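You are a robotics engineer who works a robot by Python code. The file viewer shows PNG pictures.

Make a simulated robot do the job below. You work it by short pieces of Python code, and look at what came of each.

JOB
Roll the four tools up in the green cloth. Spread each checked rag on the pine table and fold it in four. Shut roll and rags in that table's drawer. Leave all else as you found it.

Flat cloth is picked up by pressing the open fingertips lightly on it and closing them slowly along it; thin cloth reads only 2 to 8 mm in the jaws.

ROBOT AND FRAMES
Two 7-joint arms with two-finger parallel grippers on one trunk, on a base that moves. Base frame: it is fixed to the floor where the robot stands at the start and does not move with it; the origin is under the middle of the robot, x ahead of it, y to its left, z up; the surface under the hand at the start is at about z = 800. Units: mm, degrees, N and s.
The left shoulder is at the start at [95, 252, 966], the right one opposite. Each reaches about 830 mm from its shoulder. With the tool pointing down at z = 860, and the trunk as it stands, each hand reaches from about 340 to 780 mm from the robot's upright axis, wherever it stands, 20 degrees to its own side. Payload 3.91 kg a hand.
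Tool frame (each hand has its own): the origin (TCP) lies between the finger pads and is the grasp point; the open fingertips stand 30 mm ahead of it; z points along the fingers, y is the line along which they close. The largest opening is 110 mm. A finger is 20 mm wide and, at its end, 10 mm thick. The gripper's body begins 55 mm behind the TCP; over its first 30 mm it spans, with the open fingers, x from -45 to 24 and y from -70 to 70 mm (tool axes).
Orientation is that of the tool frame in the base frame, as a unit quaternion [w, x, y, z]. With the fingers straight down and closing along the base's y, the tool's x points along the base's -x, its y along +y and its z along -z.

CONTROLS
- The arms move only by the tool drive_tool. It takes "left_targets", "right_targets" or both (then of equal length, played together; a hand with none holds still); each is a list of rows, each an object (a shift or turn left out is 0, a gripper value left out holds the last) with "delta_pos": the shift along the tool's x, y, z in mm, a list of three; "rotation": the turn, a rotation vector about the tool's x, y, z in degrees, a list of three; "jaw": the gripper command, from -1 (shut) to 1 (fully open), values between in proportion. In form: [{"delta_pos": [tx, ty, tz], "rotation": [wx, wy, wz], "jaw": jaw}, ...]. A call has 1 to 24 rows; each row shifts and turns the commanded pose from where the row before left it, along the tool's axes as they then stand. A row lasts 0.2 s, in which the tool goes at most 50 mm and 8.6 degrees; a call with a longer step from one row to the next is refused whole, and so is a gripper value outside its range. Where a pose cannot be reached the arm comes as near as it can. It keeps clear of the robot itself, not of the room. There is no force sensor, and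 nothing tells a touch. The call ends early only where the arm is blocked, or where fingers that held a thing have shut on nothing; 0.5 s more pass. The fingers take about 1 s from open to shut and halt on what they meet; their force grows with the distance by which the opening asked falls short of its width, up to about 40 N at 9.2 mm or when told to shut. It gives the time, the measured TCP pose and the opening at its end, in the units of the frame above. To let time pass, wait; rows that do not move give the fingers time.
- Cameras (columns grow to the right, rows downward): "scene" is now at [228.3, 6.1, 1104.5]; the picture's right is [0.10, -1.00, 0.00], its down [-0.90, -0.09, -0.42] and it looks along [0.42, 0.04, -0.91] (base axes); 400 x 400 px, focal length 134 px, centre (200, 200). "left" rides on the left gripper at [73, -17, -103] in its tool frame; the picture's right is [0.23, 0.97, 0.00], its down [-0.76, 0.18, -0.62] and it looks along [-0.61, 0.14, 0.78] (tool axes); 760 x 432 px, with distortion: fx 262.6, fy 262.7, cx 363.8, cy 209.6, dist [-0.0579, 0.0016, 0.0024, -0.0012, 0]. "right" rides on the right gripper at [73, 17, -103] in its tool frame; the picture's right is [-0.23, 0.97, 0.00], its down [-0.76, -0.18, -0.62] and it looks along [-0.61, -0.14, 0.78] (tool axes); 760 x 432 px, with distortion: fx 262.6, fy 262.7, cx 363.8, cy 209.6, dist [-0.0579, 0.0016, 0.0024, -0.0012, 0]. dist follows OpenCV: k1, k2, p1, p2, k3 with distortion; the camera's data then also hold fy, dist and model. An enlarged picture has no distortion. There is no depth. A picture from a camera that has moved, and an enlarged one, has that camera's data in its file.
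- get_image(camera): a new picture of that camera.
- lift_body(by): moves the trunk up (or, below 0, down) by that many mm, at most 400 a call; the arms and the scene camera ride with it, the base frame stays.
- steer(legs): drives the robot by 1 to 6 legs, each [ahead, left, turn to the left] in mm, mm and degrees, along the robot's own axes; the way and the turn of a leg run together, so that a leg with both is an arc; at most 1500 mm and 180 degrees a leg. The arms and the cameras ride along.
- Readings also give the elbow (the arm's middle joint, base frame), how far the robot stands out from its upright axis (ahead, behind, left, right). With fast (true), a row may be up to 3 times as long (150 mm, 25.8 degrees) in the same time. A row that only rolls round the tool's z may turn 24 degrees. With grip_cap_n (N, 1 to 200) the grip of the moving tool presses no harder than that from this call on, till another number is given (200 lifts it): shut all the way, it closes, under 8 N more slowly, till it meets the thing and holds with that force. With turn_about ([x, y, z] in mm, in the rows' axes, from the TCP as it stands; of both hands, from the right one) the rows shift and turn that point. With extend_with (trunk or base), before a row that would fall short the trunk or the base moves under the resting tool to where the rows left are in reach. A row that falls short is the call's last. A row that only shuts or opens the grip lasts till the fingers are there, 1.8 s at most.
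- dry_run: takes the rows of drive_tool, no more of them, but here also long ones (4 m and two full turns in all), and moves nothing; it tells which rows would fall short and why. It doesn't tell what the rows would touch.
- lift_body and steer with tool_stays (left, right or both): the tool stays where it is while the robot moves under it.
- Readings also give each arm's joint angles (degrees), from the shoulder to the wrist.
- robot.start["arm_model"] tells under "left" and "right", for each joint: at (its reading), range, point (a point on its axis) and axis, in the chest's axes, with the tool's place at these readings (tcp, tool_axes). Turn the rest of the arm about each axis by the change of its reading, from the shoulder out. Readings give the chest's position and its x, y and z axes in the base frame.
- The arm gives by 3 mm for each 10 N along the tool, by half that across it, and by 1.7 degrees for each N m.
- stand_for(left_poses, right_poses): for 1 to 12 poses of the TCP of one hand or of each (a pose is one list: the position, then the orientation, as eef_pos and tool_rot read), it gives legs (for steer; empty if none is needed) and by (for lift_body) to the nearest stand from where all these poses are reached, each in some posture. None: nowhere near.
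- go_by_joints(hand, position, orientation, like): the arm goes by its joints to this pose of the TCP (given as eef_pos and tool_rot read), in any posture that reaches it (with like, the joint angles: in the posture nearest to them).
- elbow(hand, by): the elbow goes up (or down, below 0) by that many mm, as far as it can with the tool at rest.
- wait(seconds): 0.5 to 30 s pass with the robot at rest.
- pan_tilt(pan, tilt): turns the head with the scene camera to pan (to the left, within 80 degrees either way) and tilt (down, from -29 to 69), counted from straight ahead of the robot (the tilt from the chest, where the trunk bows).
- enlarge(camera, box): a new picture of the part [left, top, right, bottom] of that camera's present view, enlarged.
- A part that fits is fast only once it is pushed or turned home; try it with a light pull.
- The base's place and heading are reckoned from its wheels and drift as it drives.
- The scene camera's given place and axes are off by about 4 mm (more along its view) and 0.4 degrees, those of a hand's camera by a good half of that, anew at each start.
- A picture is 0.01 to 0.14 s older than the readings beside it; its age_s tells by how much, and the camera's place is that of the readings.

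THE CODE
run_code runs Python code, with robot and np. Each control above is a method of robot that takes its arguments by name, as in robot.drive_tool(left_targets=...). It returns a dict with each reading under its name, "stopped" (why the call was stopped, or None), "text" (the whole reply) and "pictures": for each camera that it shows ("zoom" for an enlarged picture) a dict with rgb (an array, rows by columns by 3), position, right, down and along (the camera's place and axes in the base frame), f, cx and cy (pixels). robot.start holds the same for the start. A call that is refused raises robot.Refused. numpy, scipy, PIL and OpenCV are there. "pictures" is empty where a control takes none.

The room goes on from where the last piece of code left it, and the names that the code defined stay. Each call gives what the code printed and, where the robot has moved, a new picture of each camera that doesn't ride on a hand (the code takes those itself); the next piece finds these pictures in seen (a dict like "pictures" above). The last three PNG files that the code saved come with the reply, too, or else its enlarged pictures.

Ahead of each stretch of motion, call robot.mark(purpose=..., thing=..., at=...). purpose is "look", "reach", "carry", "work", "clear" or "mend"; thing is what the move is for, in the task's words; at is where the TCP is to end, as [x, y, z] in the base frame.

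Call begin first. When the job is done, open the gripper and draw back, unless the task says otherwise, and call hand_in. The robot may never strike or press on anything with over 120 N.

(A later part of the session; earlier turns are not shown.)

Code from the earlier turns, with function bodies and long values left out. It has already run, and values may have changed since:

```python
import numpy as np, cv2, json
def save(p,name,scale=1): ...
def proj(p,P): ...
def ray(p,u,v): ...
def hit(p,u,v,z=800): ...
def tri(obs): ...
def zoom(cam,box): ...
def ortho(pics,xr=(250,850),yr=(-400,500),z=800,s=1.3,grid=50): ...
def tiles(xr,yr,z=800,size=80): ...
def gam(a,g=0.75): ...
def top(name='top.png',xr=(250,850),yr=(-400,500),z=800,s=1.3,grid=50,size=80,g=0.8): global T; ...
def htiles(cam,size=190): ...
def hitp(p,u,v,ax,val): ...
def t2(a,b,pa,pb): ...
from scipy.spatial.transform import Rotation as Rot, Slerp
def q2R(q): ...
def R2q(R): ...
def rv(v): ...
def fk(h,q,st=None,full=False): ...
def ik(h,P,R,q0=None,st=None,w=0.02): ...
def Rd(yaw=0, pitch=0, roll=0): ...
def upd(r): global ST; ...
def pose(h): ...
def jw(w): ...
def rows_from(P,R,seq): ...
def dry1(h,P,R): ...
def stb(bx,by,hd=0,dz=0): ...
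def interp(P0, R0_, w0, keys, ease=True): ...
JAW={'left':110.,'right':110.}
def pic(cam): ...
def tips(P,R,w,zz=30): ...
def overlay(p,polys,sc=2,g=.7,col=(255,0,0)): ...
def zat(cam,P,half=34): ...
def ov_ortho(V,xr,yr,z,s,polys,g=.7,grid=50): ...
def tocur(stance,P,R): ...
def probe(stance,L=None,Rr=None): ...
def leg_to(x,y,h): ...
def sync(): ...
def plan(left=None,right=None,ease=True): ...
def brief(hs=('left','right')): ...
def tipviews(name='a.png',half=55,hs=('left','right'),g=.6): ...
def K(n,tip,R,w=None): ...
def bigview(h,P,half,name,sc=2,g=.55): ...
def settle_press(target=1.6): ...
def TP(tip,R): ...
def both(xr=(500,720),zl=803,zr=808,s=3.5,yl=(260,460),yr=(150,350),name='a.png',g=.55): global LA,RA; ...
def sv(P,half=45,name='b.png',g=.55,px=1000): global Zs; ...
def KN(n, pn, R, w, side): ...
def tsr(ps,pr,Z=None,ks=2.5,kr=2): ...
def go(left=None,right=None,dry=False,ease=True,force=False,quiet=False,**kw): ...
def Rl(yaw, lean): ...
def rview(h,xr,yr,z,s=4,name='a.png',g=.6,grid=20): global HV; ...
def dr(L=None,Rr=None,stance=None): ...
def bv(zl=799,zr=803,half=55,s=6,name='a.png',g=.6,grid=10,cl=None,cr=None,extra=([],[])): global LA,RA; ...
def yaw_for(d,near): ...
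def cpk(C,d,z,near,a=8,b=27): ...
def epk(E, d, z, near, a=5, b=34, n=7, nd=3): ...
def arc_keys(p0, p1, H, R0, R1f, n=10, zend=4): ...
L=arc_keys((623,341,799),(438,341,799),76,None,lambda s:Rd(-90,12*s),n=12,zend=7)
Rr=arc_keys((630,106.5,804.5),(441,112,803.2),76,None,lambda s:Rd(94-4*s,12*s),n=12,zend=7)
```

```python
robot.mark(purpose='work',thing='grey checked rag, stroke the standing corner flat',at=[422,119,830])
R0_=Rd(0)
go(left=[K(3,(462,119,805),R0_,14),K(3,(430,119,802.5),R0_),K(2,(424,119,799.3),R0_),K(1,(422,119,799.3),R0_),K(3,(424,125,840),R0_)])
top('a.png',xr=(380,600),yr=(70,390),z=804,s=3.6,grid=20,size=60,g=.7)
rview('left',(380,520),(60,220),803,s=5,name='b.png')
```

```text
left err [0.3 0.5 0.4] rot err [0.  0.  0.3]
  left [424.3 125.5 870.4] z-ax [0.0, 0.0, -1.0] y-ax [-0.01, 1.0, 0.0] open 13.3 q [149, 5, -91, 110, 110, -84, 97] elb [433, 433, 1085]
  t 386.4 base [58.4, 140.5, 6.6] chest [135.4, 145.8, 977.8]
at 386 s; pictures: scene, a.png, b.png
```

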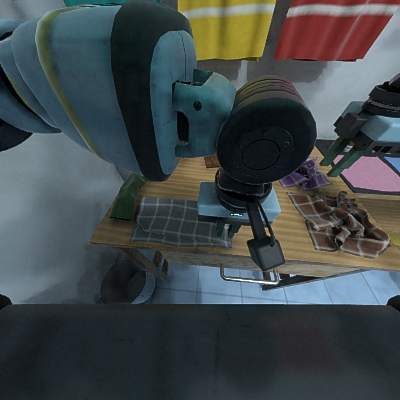

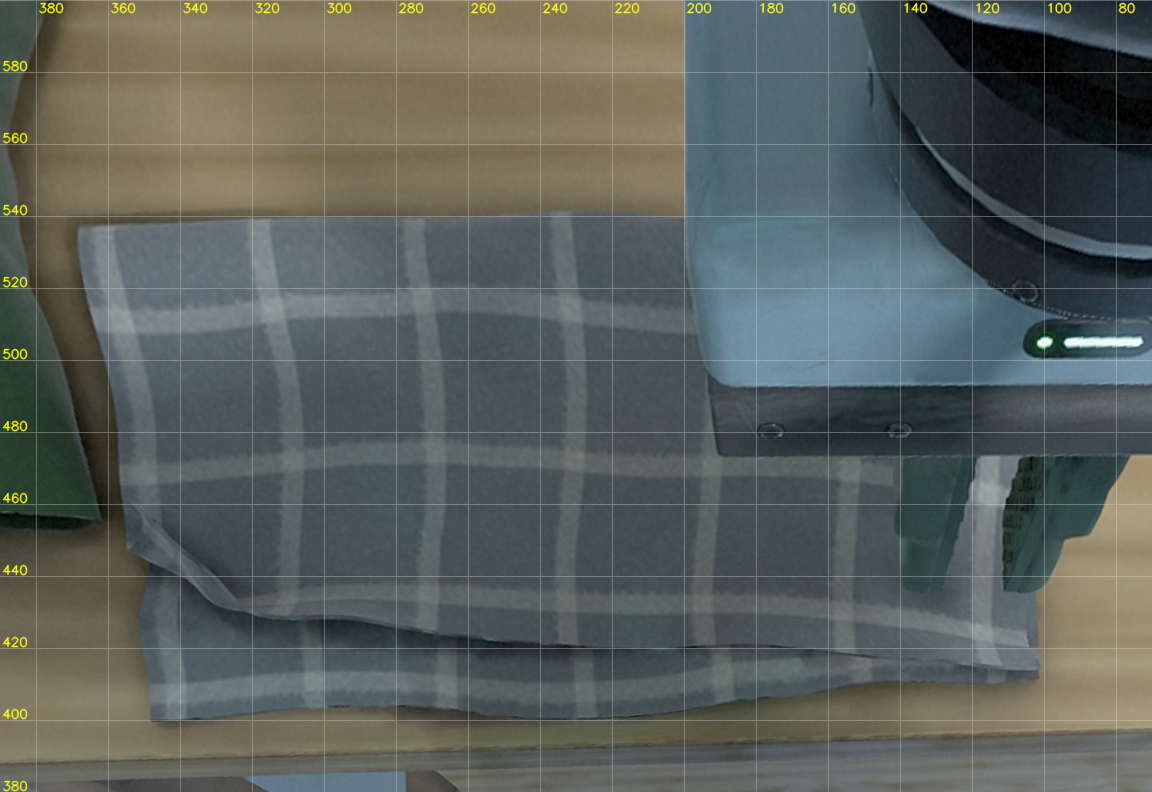

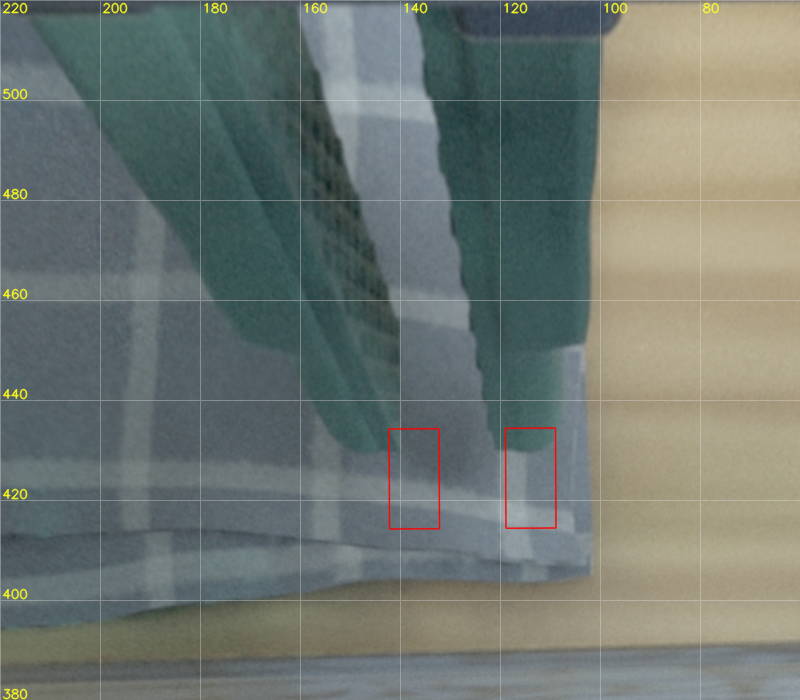

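```python
robot.mark(purpose='work',thing='grey checked rag, stroke the left corner flat',at=[424,341,830])
go(left=[K(5,(478,325,842),R0_,6),K(2,(478,336,805),R0_),K(4,(430,341,802.5),R0_),K(2,(423,342,799.3),R0_),K(2,(424,340,835),R0_)],quiet=True)
top('a.png',xr=(380,600),yr=(70,390),z=804,s=3.6,grid=20,size=60,g=.7)
rview('left',(380,520),(240,400),803,s=5,name='b.png')
```

```text
stretched 1.15 rows 17
  left err [-0.3  0.8  0.5] rot err [-0.1  0.2  0. ]
at 390 s; pictures: scene, a.png, b.png
```

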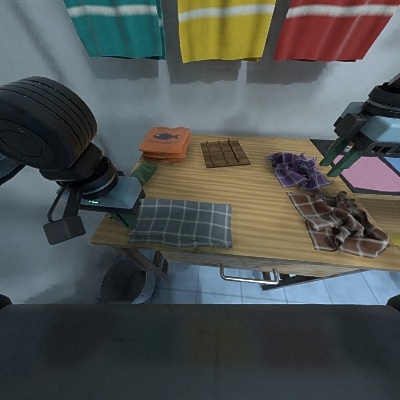

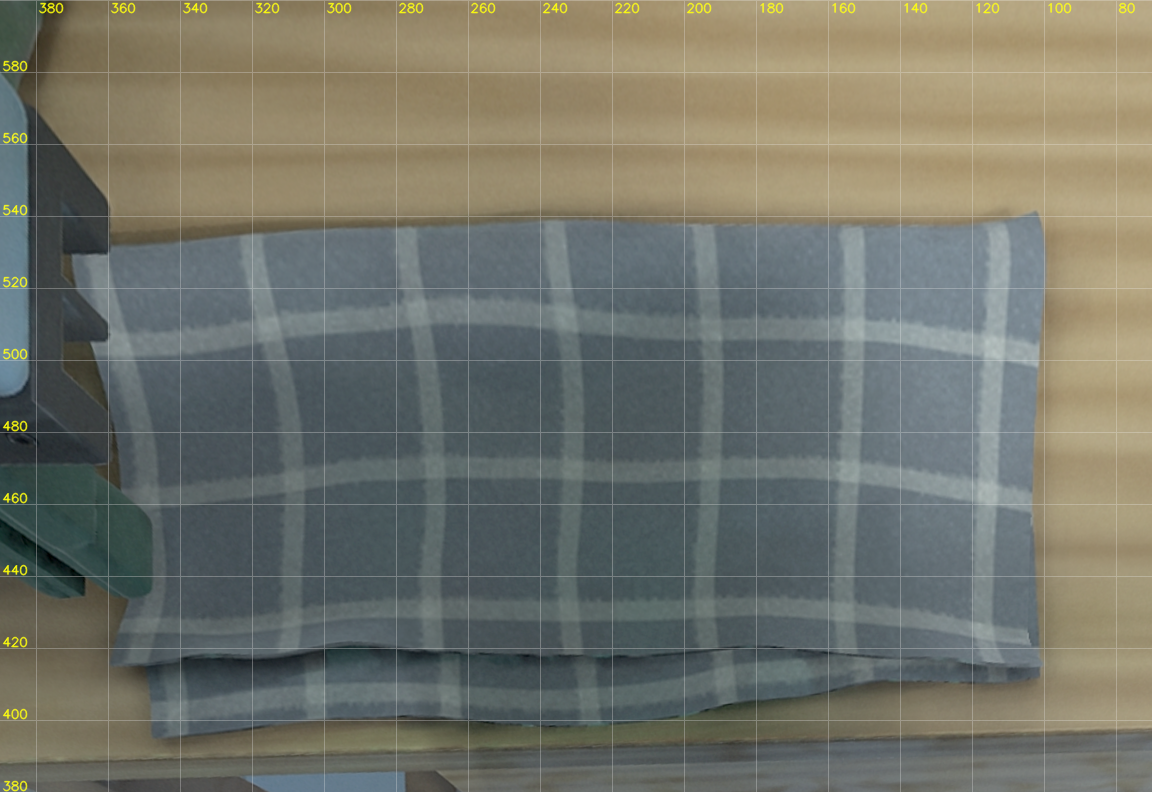

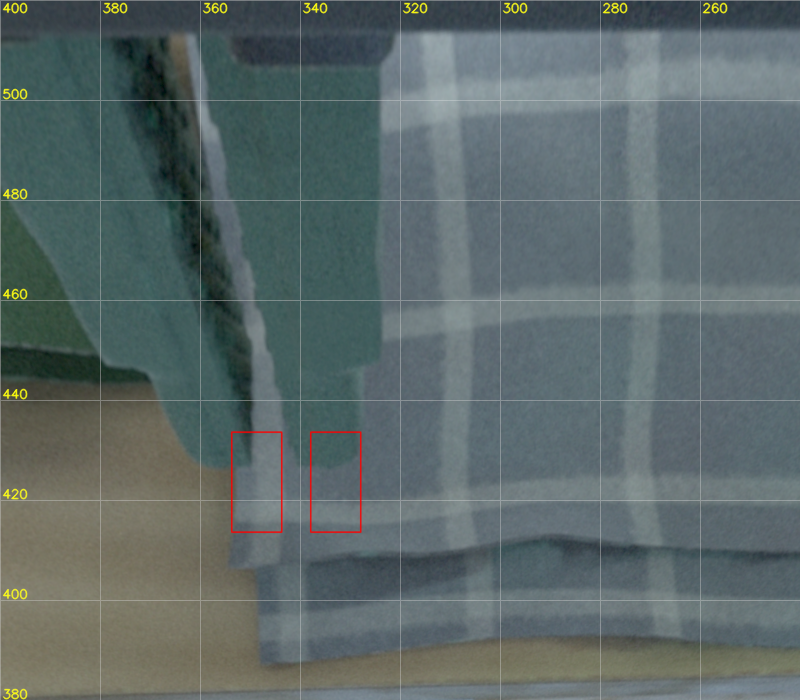

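```python
robot.mark(purpose='reach',thing='grey checked rag, right edge',at=[466,141,828])
l1,l2,(p,R,w,s)=epk((465,103),(0,1),797.2,0,6,40,n=8)
go(left=[KN(6,p+[0,0,34],R,w,s)]+l1,quiet=True)
go(left=l2,ease=False,grip_cap_n=18)
tipviews('a.png',90,hs=('left',))
sv((465,135,810),36,'b.png',g=.7,px=900)
```

```text
stretched 1.15 rows 10
  left err [-0.2  0.   2.7] rot err [-0.3  0.   0.1]
  left err [0.  0.7 1.4] rot err [0.  0.  0.2]
  left [465.  142.2 830.1] z-ax [0.0, 0.0, -1.0] y-ax [-0.0, 1.0, 0.0] open 2.4 q [145, 7, -97, 107, 105, -81, 91] elb [440, 447, 1061]
  t 395.3 base [58.4, 140.5, 6.6] chest [135.1, 145.7, 978.6]
at 395 s; pictures: scene, a.png, b.png
```

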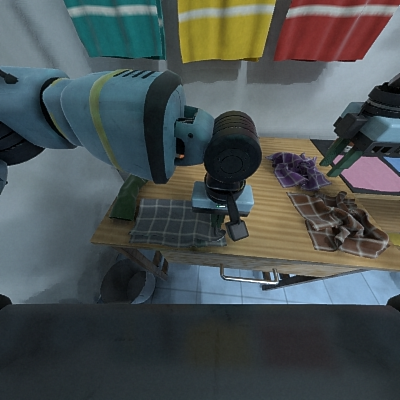

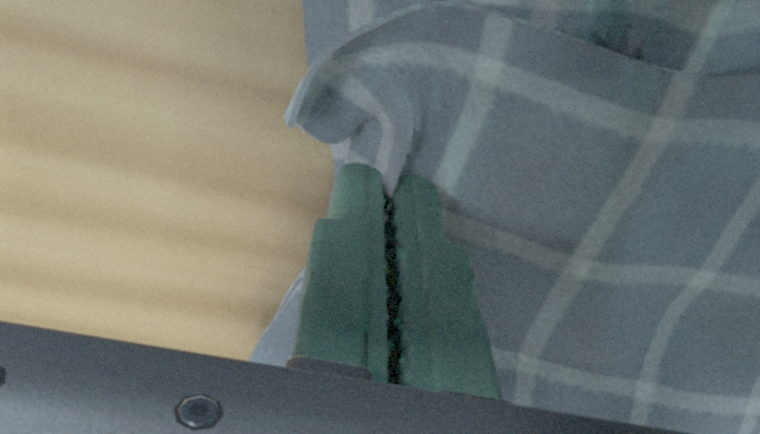

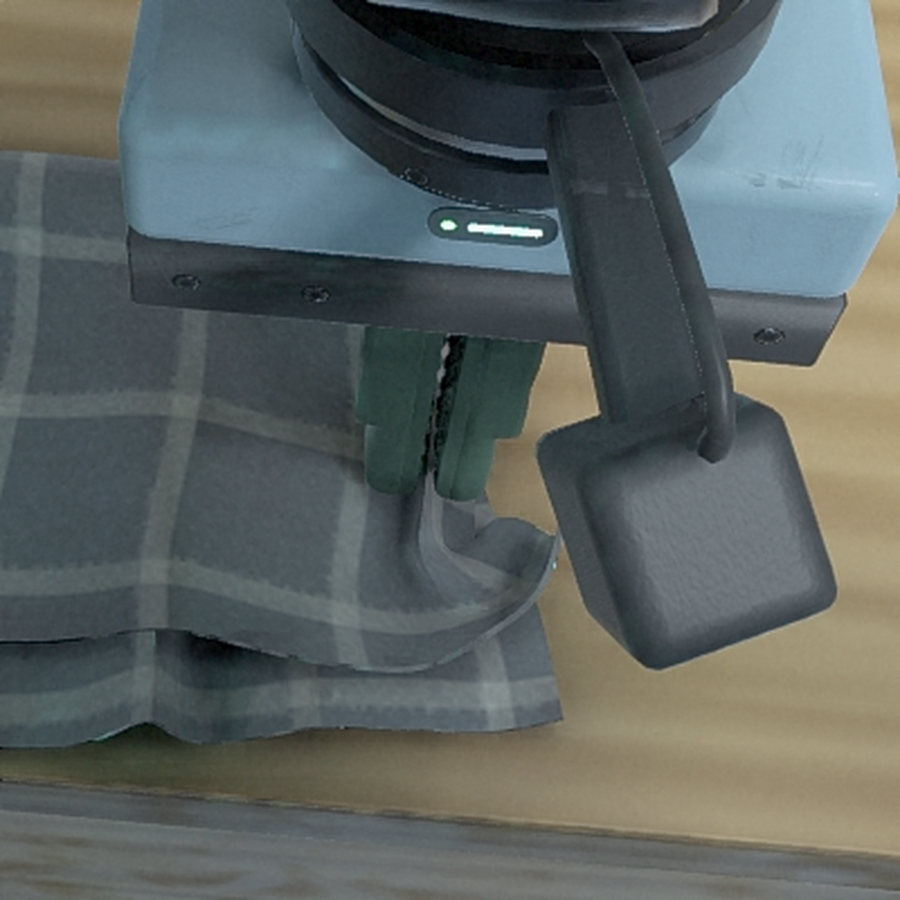

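```python
robot.mark(purpose='mend',thing='grey checked rag, pinch both layers',at=[465,162,828])
JAW['left']=3
go(left=[KN(1,(465,143,798.6),R0_,3,(0,-1,0)),KN(5,(465,143,798.6),R0_,38,(0,-1,0)),KN(2,(465,108,822),R0_,56,(0,1,0))],ease=False,quiet=True)
rview('left',(380,560),(60,240),803,s=5,name='a.png')
sv((465,150,810),36,'b.png',g=.7,px=900)
```

```text
left err [0.1 0.9 0.1] rot err [-0.2  0.   0.2]
at 397 s; pictures: scene, a.png, b.png
```

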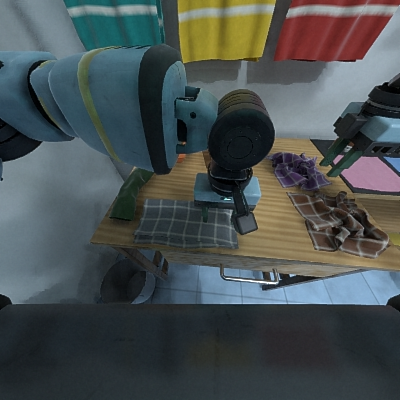

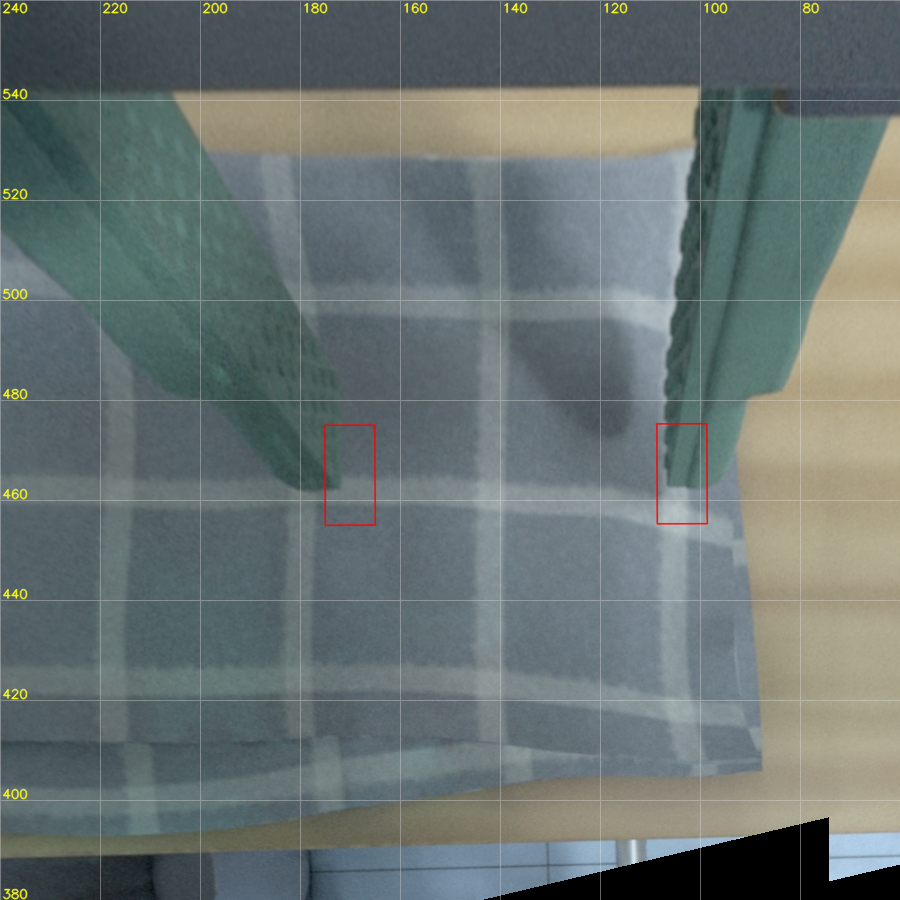

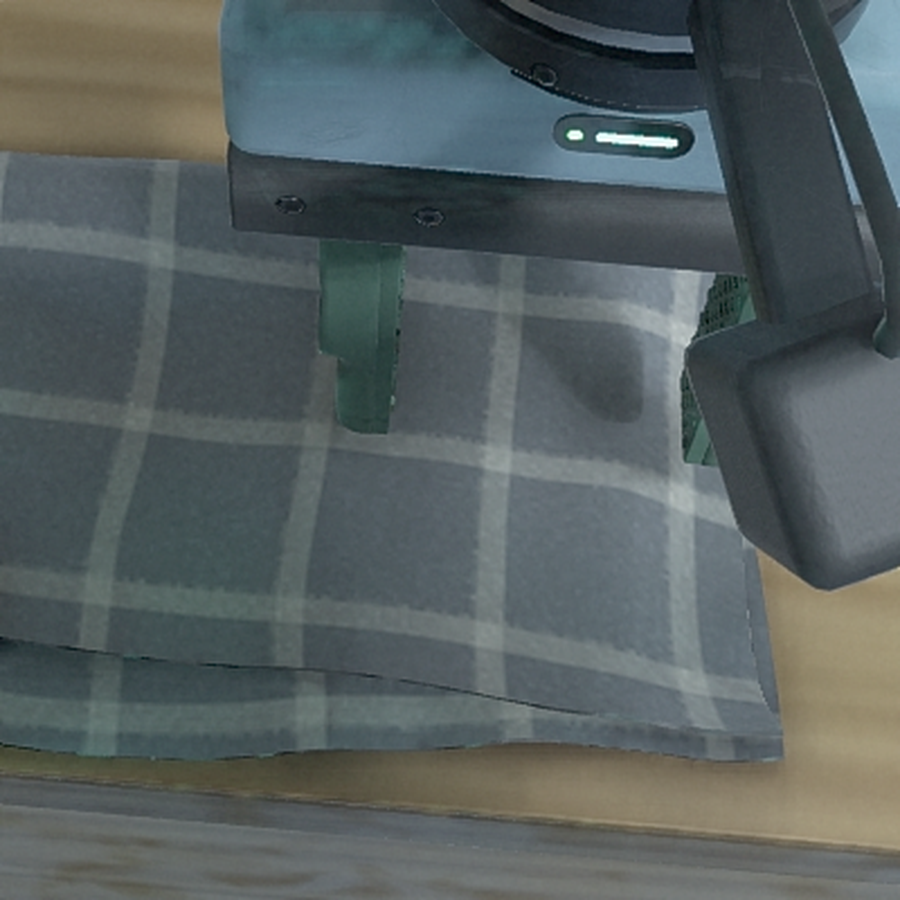

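```python
def wpk(E,d,z,near,a,b,tilt=0,step=6.5,last=13):
    d=np.array(d,float); d/=np.linalg.norm(d); d3=np.array([*d,0])
    R=Rot.from_rotvec(np.cross([0,0,1],d3)*np.radians(tilt)).as_matrix()@Rd(yaw_for(d,near))   # tilt>0: inner finger lower
    p=np.array((*(np.array(E)+d*b),z)); s=-d3; w=b-a
    n=int((w-last)/step); ws=list(np.linspace(w,last,n+1))[1:]
    return (p,R,w,s),[KN(1,p,R,x,s) for x in ws]+[KN(1,p,R,0,s),KN(1,p+[0,0,.7],R,0,s),KN(1,p+[0,0,1.5],R,0,s)]
(p,R,w,s),l2=wpk((465,92),(0,1),796.3,0,3,58,tilt=0.5)
print([np.round(q.mean(0),1) for q in tips(*KN(1,p,R,w,s)[1:3],w)])
go(left=[KN(3,p,R,w,s)],quiet=True)
go(left=l2,ease=False,grip_cap_n=20)
tipviews('a.png',100,hs=('left',))
sv((465,145,810),38,'b.png',g=.7,px=900)
```

```text
[array([465. ,  90. , 796.8]), array([465. , 155. , 796.3])]
  left err [-0.1  0.6  3.3] rot err [ 0.  -0.2  0.2]
  left err [0.2 0.1 2.2] rot err [ 0.  -0.1  0.3]
  left [465.2 148.9 830. ] z-ax [0.0, -0.01, -1.0] y-ax [-0.01, 1.0, -0.01] open 11.6 q [144, 9, -97, 108, 105, -81, 91] elb [439, 456, 1059]
  t 400.9 base [58.4, 140.5, 6.6] chest [135.2, 145.6, 978.4]
at 402 s; pictures: scene, a.png, b.png
```

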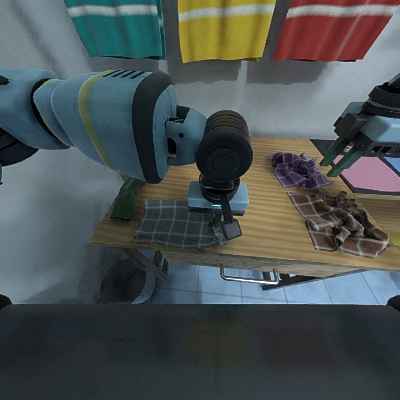

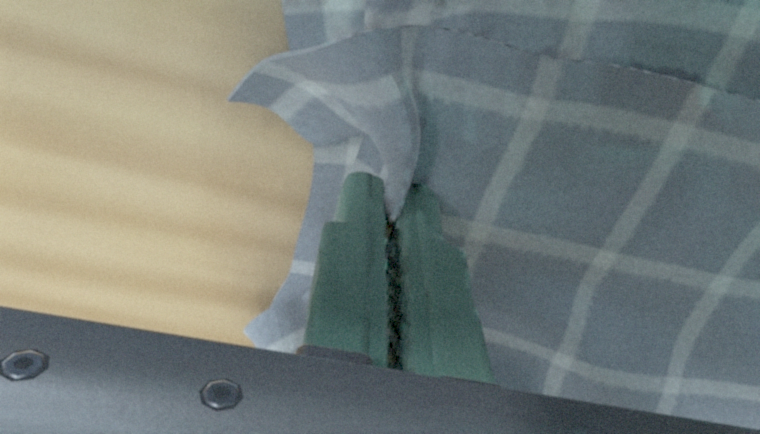

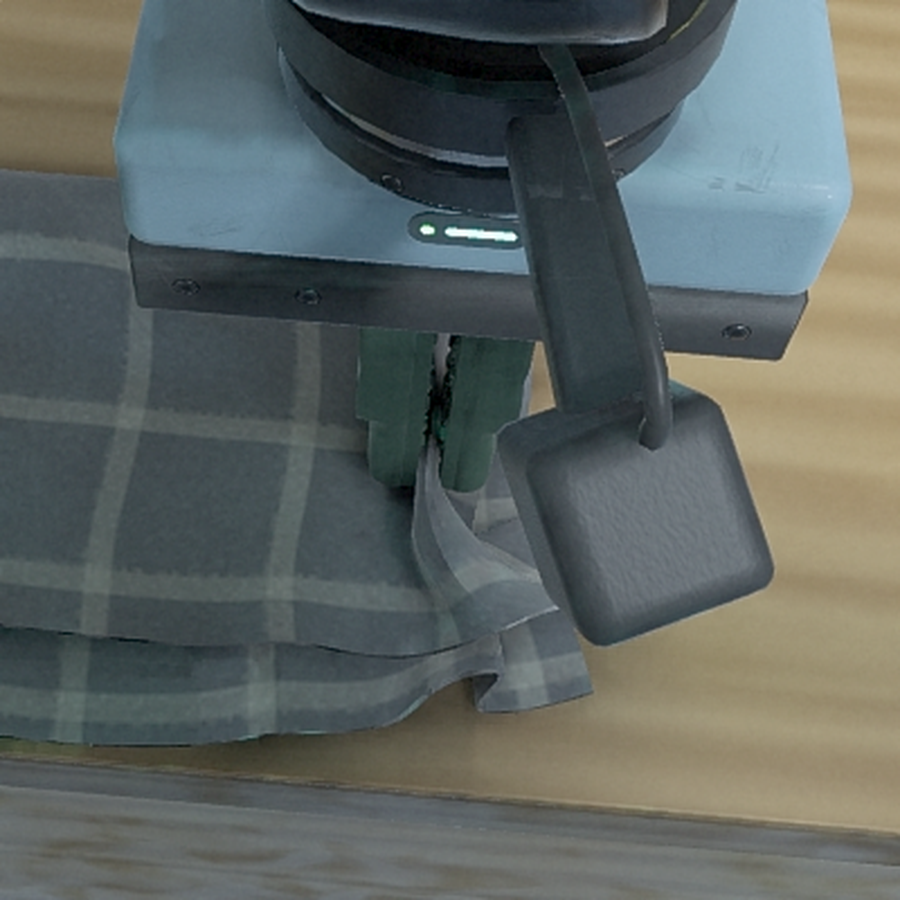

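```python
robot.mark(purpose='work',thing='grey checked rag, second fold',at=[464,298,836])
AK=arc_keys((465,149,799.5),(463,298,800),56,None,lambda s:Rd(0,0,-20*s),n=12,zend=9)
go(left=AK[:6],ease=False)
tipviews('a.png',130,hs=('left',))
sv((465,215,830),48,'b.png',g=.7,px=900)
```

```text
left err [-0.6  1.3  0. ] rot err [ 0.1 -0.1 -0.2]
  left [463.4 230.  889.8] z-ax [0.0, -0.17, -0.99] y-ax [0.0, 0.99, -0.17] open 3.4 q [146, 29, -90, 118, 110, -81, 82] elb [396, 564, 1064]
  t 403.2 base [58.4, 140.5, 6.6] chest [135.5, 145.9, 978.1]
at 403 s; pictures: scene, a.png, b.png
```

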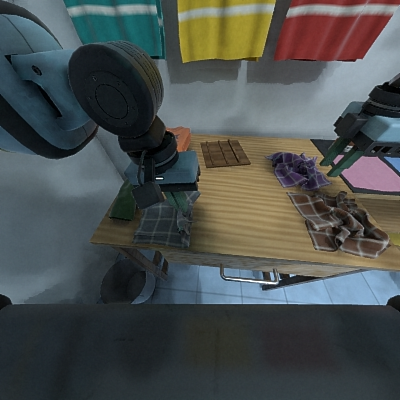

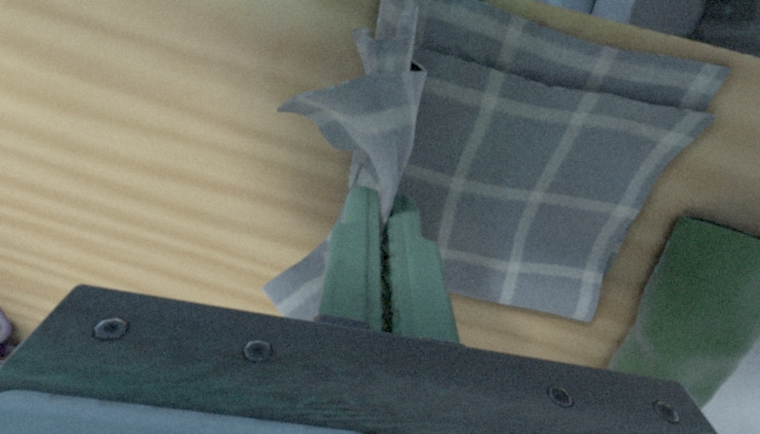

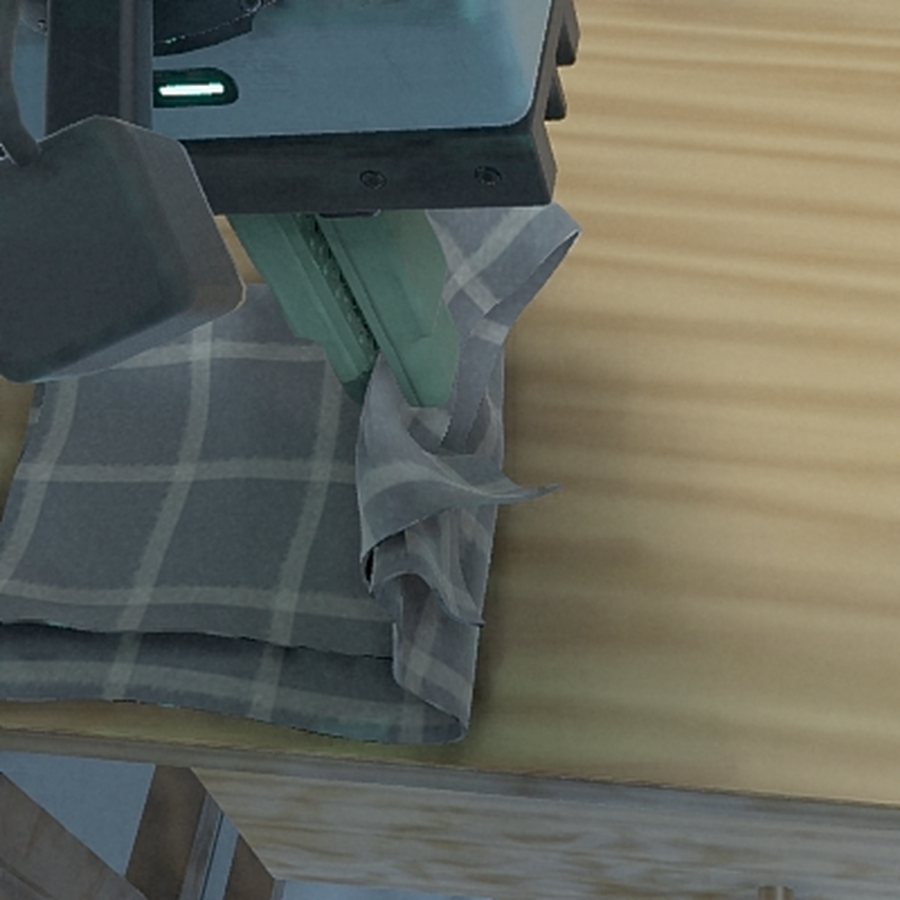

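```python
AK2=arc_keys((465,149,799.5),(463,298,800),56,None,lambda s:Rd(0,0,-10-40*max(0,s-.5)),n=12,zend=13)
go(left=AK2[6:],ease=False,quiet=True)
tipviews('c.png',130,hs=('left',))
sv((465,265,820),44,'b.png',g=.7,px=900)
```

```text
left err [ 0.1  1.3 -0.3] rot err [ 0.1  0.1 -0.1]
at 405 s; pictures: scene, c.png, b.png
```

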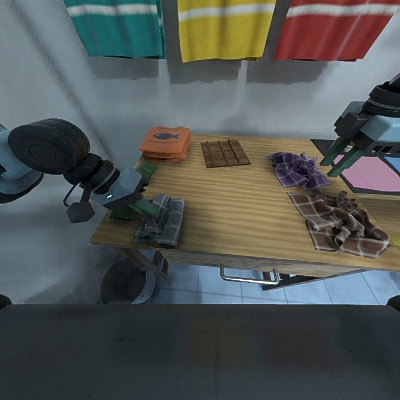

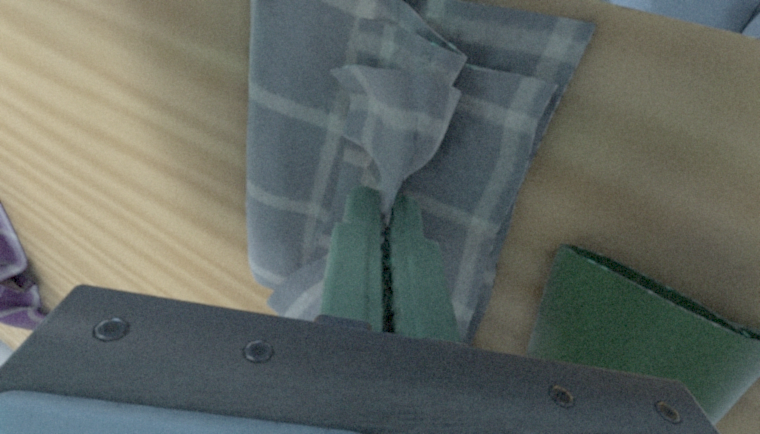

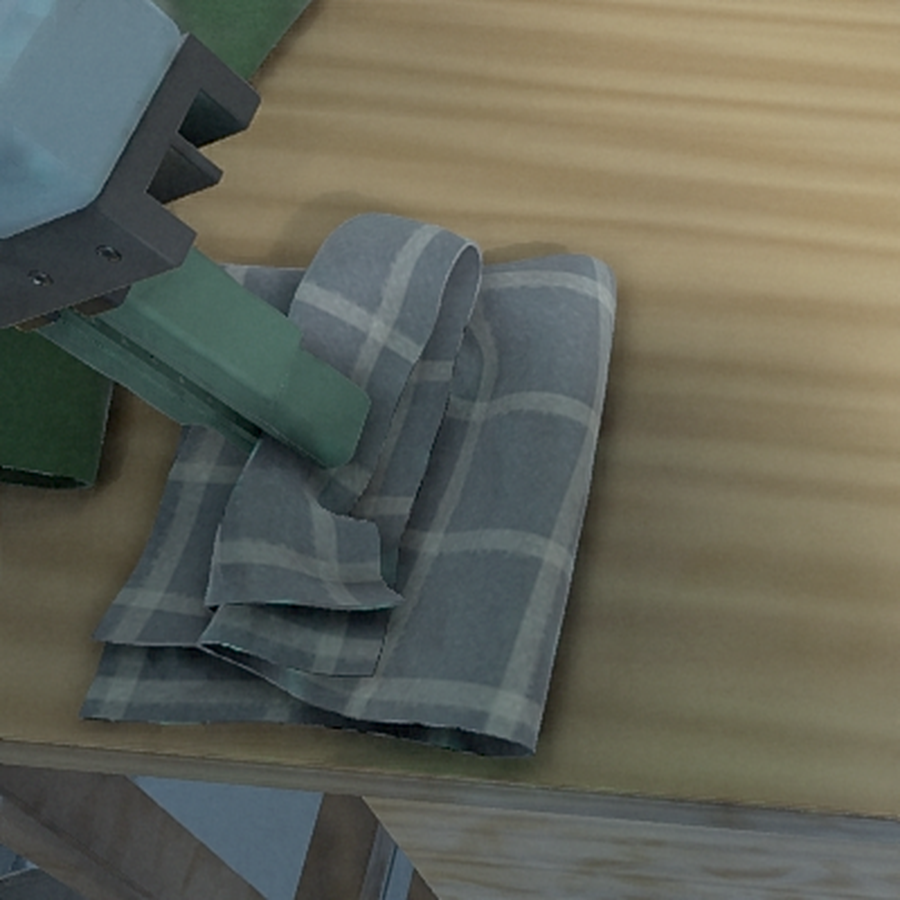

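```python
JAW['left']=3.4
Rm=Rd(0,0,-30)
robot.mark(purpose='clear',thing='grey checked rag',at=[463,280,895])
go(left=[KN(2,(463,300,812.5),Rm,36,(0,-1,0)),K(3,(463,312,850),Rd(0,0,-22),36),K(3,(463,275,866),Rd(0,0,0),36)],quiet=True)
rview('left',(370,570),(180,400),806,s=4.5,name='a.png')
sv((465,275,815),40,'b.png',g=.7,px=900)
```

```text
left err [0.  1.1 0.4] rot err [0.2 0.  0.1]
at 407 s; pictures: scene, a.png, b.png
```

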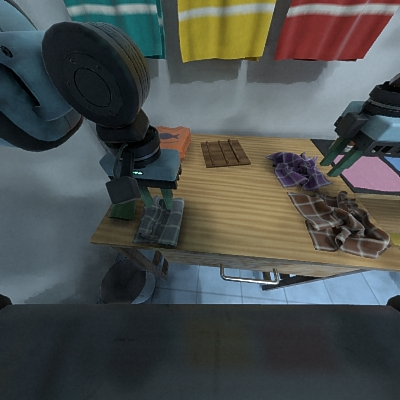

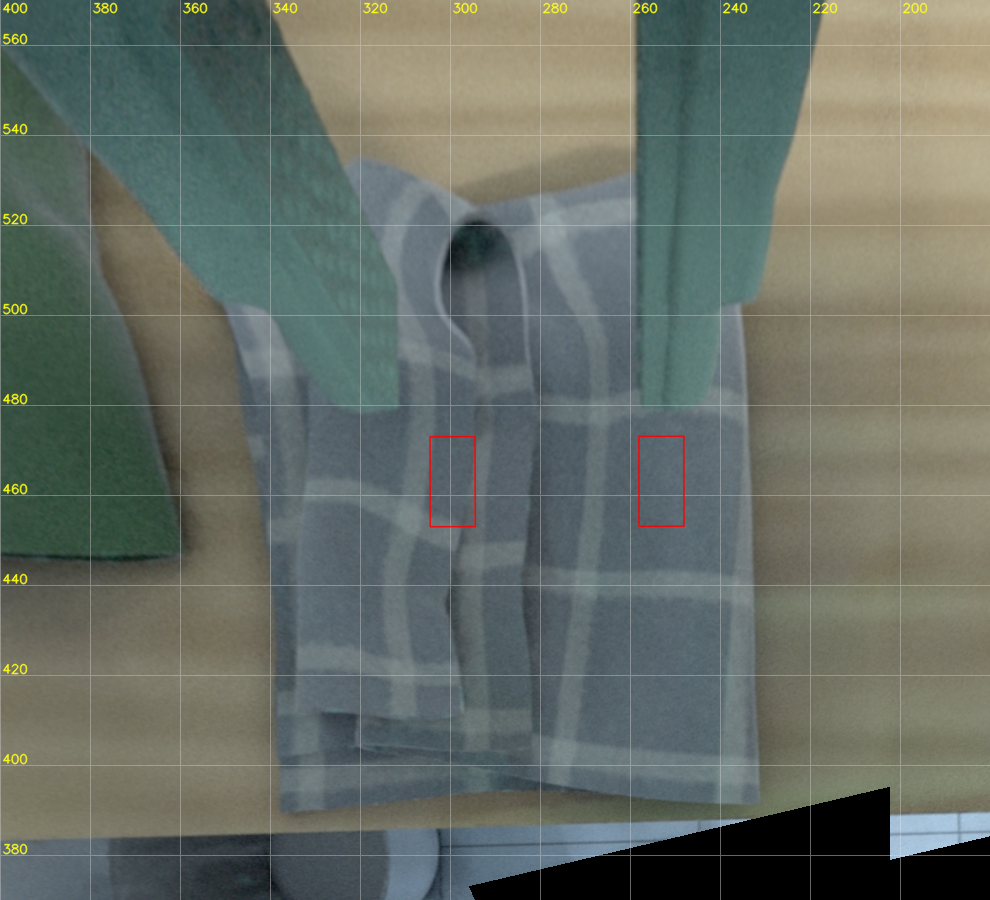

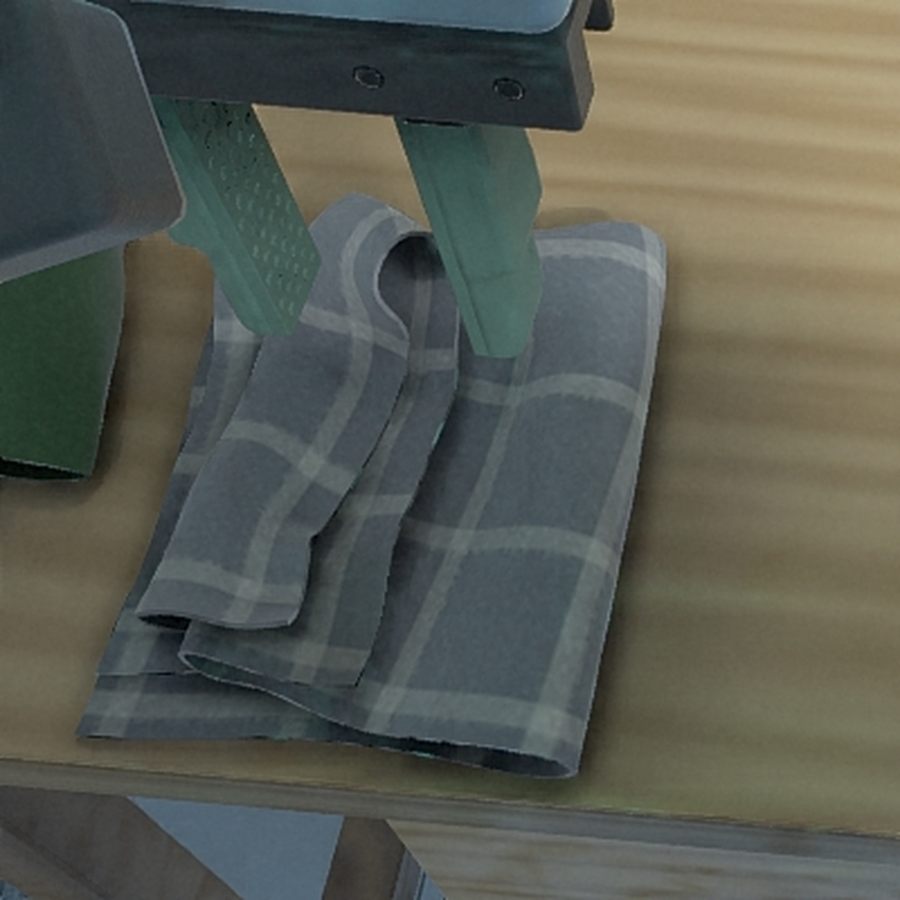

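```python
top('b.png',xr=(370,570),yr=(180,400),z=806,s=4.5,grid=20,size=36,g=.6)
print(pic('left')['position'],pic('scene')['position'])
```

```text
[390.3 258.  999.4] [ 298.9  164.8 1119. ]
at 407 s; pictures: b.png
```

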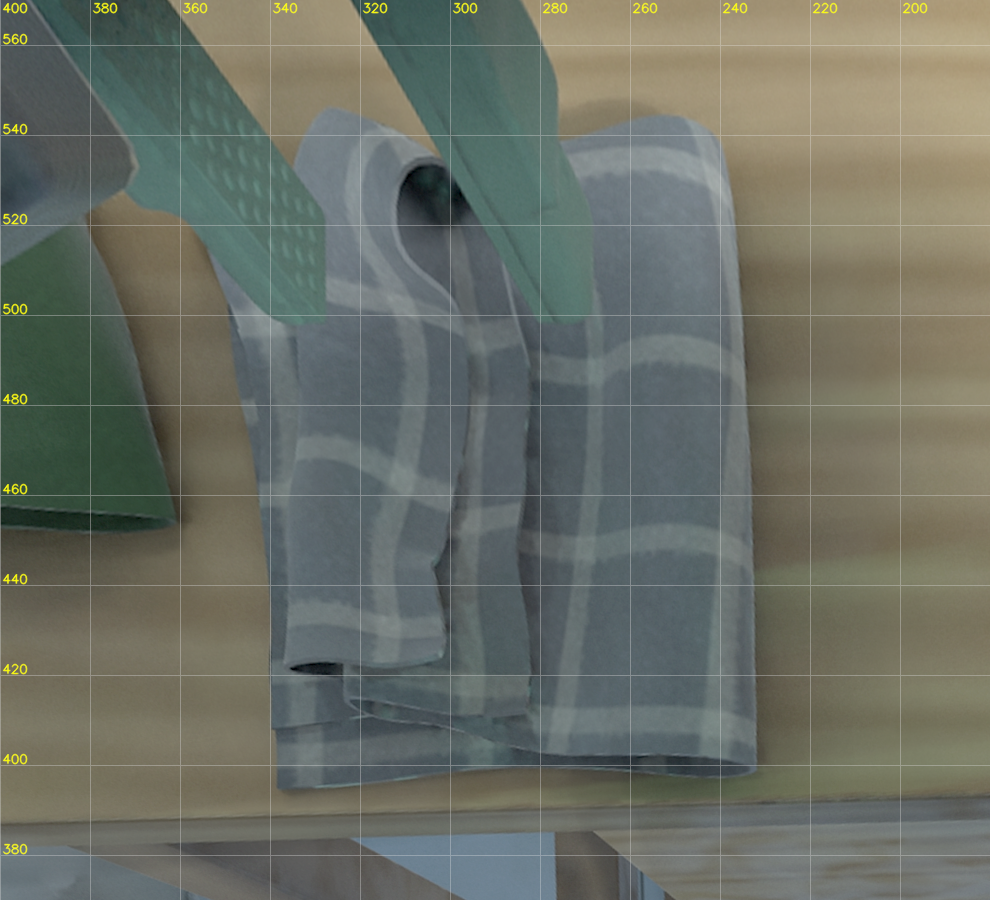

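```python
robot.mark(purpose='work',thing='grey checked rag, stroke the doubled end open',at=[464,350,835])
Rs=Rd(-90)
go(left=[K(9,(464,264,835),Rs,54),K(2,(464,264,804.5),Rs),K(7,(464,350,804.0),Rs),K(3,(464,335,850),Rs)],quiet=True)
top('b.png',xr=(370,570),yr=(180,400),z=806,s=4.5,grid=20,size=36,g=.6)
rview('left',(370,570),(240,440),803,s=4.5,name='a.png')
```

```text
stretched 1.3 rows 28
  left err [-0.3  1.1 -0.5] rot err [-0.2  0.   0. ]
at 413 s; pictures: scene, b.png, a.png
```

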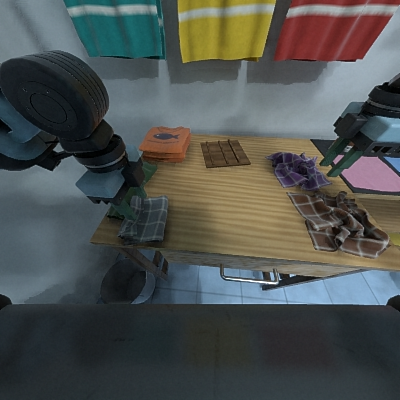

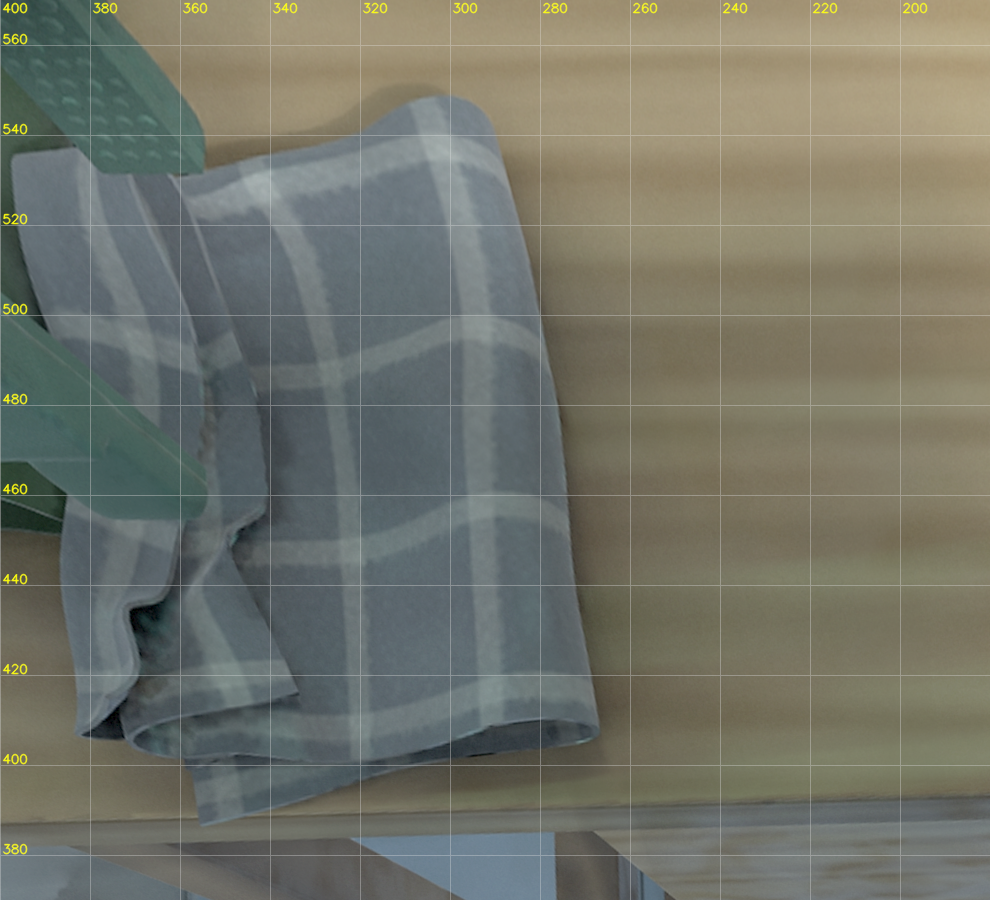

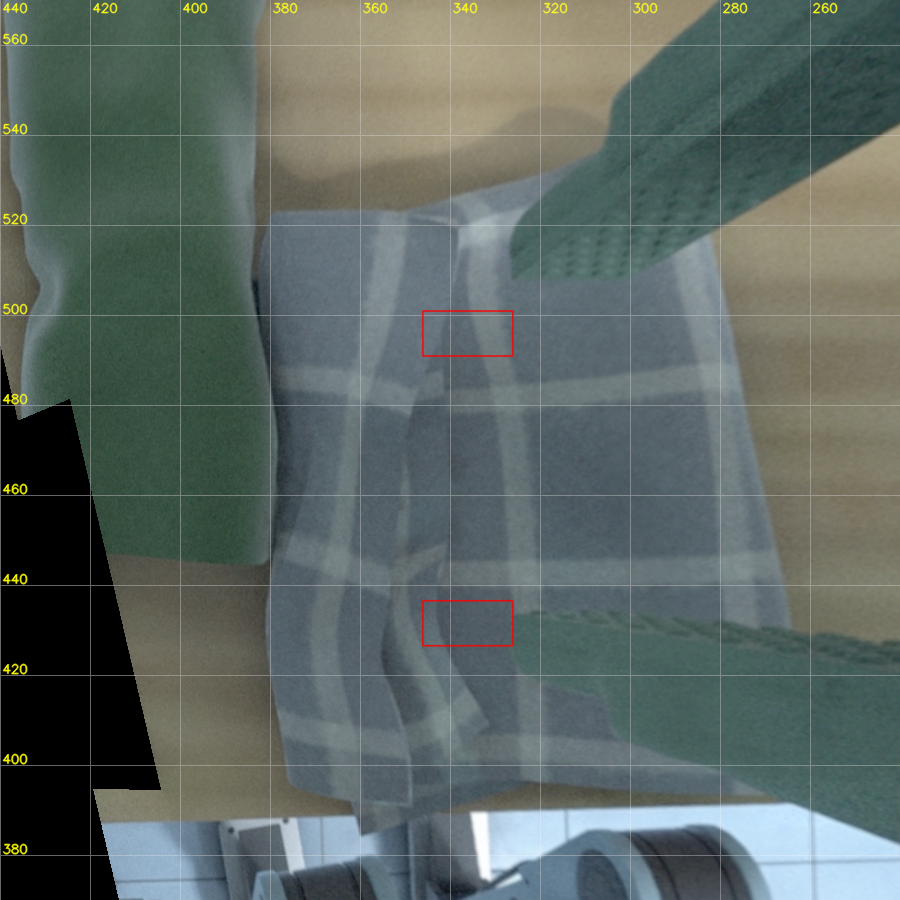

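```python
robot.mark(purpose='mend',thing='grey checked rag, draw the top half back',at=[474,275,834])
Rs=Rd(-83)
go(left=[K(3,(461,322,803.2),Rs,54),K(5,(473,277,803.2),Rs),K(3,(473,290,845),Rs)],quiet=True)
top('b.png',xr=(370,570),yr=(190,410),z=806,s=4.5,grid=20,size=36,g=.6)
rview('left',(370,570),(220,420),803,s=4.5,name='a.png')
```

```text
left err [-0.3  1.  -0.3] rot err [-0.2 -0.  -0. ]
at 416 s; pictures: scene, b.png, a.png
```

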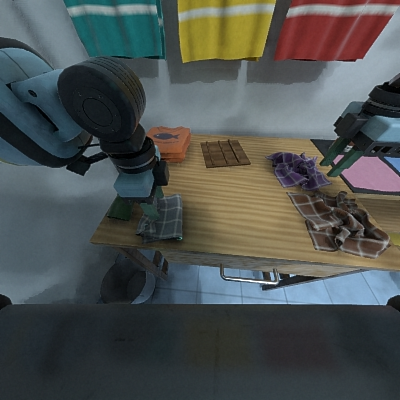

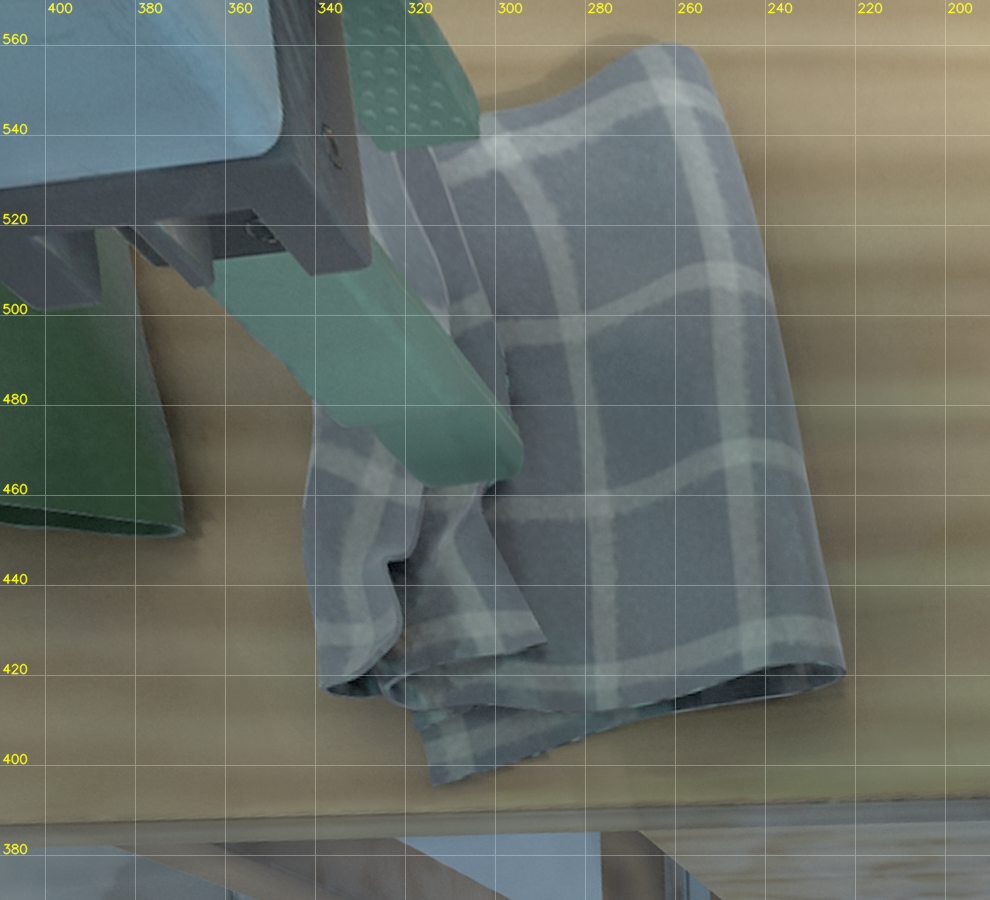

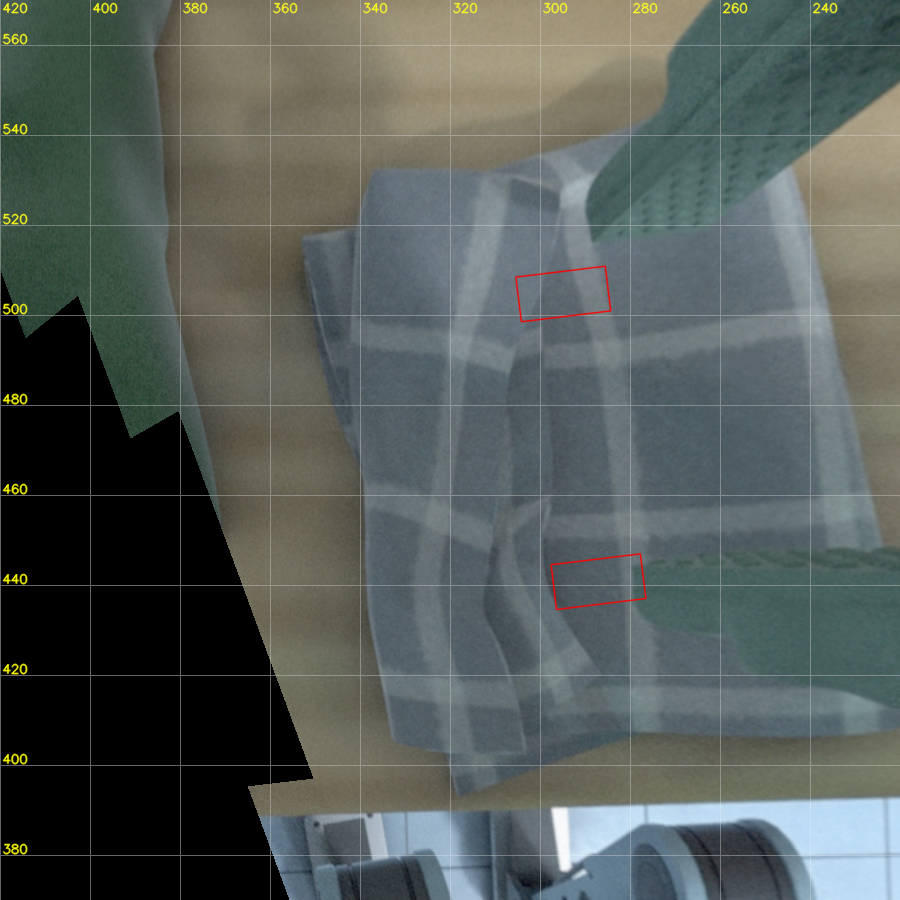

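```python
robot.mark(purpose='mend',thing='grey checked rag, unroll the doubled end',at=[465,321,832])
def unroll_keys(p,d,yaw,ws,gap=2.5,zc=0):
    # p: inner tip edge of the holding finger (z = its lowest edge); the other finger moves along d, gap mm higher
    d3=np.array([*d,0.]); ks=[]
    for w in ws:
        th=np.arctan(gap/(w+10)); R=Rot.from_rotvec(np.cross([0,0,1],-d3)*th).as_matrix()@Rd(yaw)
        q=np.array(p,float)+[0,0,10*np.sin(th)]
        ks.append(KN(1,q,R,w,d3))
    return ks
U=unroll_keys((465,279,799.3),(0,1),2,[4,12,20,28,36,44,52,60,68,76,84])
print([np.round(q.mean(0),1) for q in tips(U[0][1],U[0][2],4)],[np.round(q.mean(0),1) for q in tips(U[-1][1],U[-1][2],84)])
go(left=[(10,U[0][1]+[0,0,26],U[0][2],4),(3,)+U[0][1:]],quiet=True)
go(left=U[1:],ease=False,grip_cap_n=30)
top('b.png',xr=(370,570),yr=(190,410),z=806,s=4.5,grid=20,size=36,g=.6)
rview('left',(370,570),(220,420),803,s=4.5,name='a.png')
```

```text
[array([465.2, 274.1, 800.2]), array([464.7, 287.9, 802.6])] [array([465.2, 274. , 799.4]), array([461.9, 367.9, 801.9])]
  stretched 1.15 rows 15
  left err [-0.1  0.1  1.5] rot err [-0.1 -0.1  0.1]
  left err [-0.2  0.2  1. ] rot err [-0.4  0.   0.1]
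  left [463.3 320.4 831.7] z-ax [-0.0, 0.02, -1.0] y-ax [-0.04, 1.0, 0.02] open 84.3 q [142, 38, -95, 124, 101, -88, 80] elb [372, 611, 1033]
  t 422.1 base [58.4, 140.4, 6.6] chest [135.4, 145.6, 978.4]
at 422 s; pictures: scene, b.png, a.png
```

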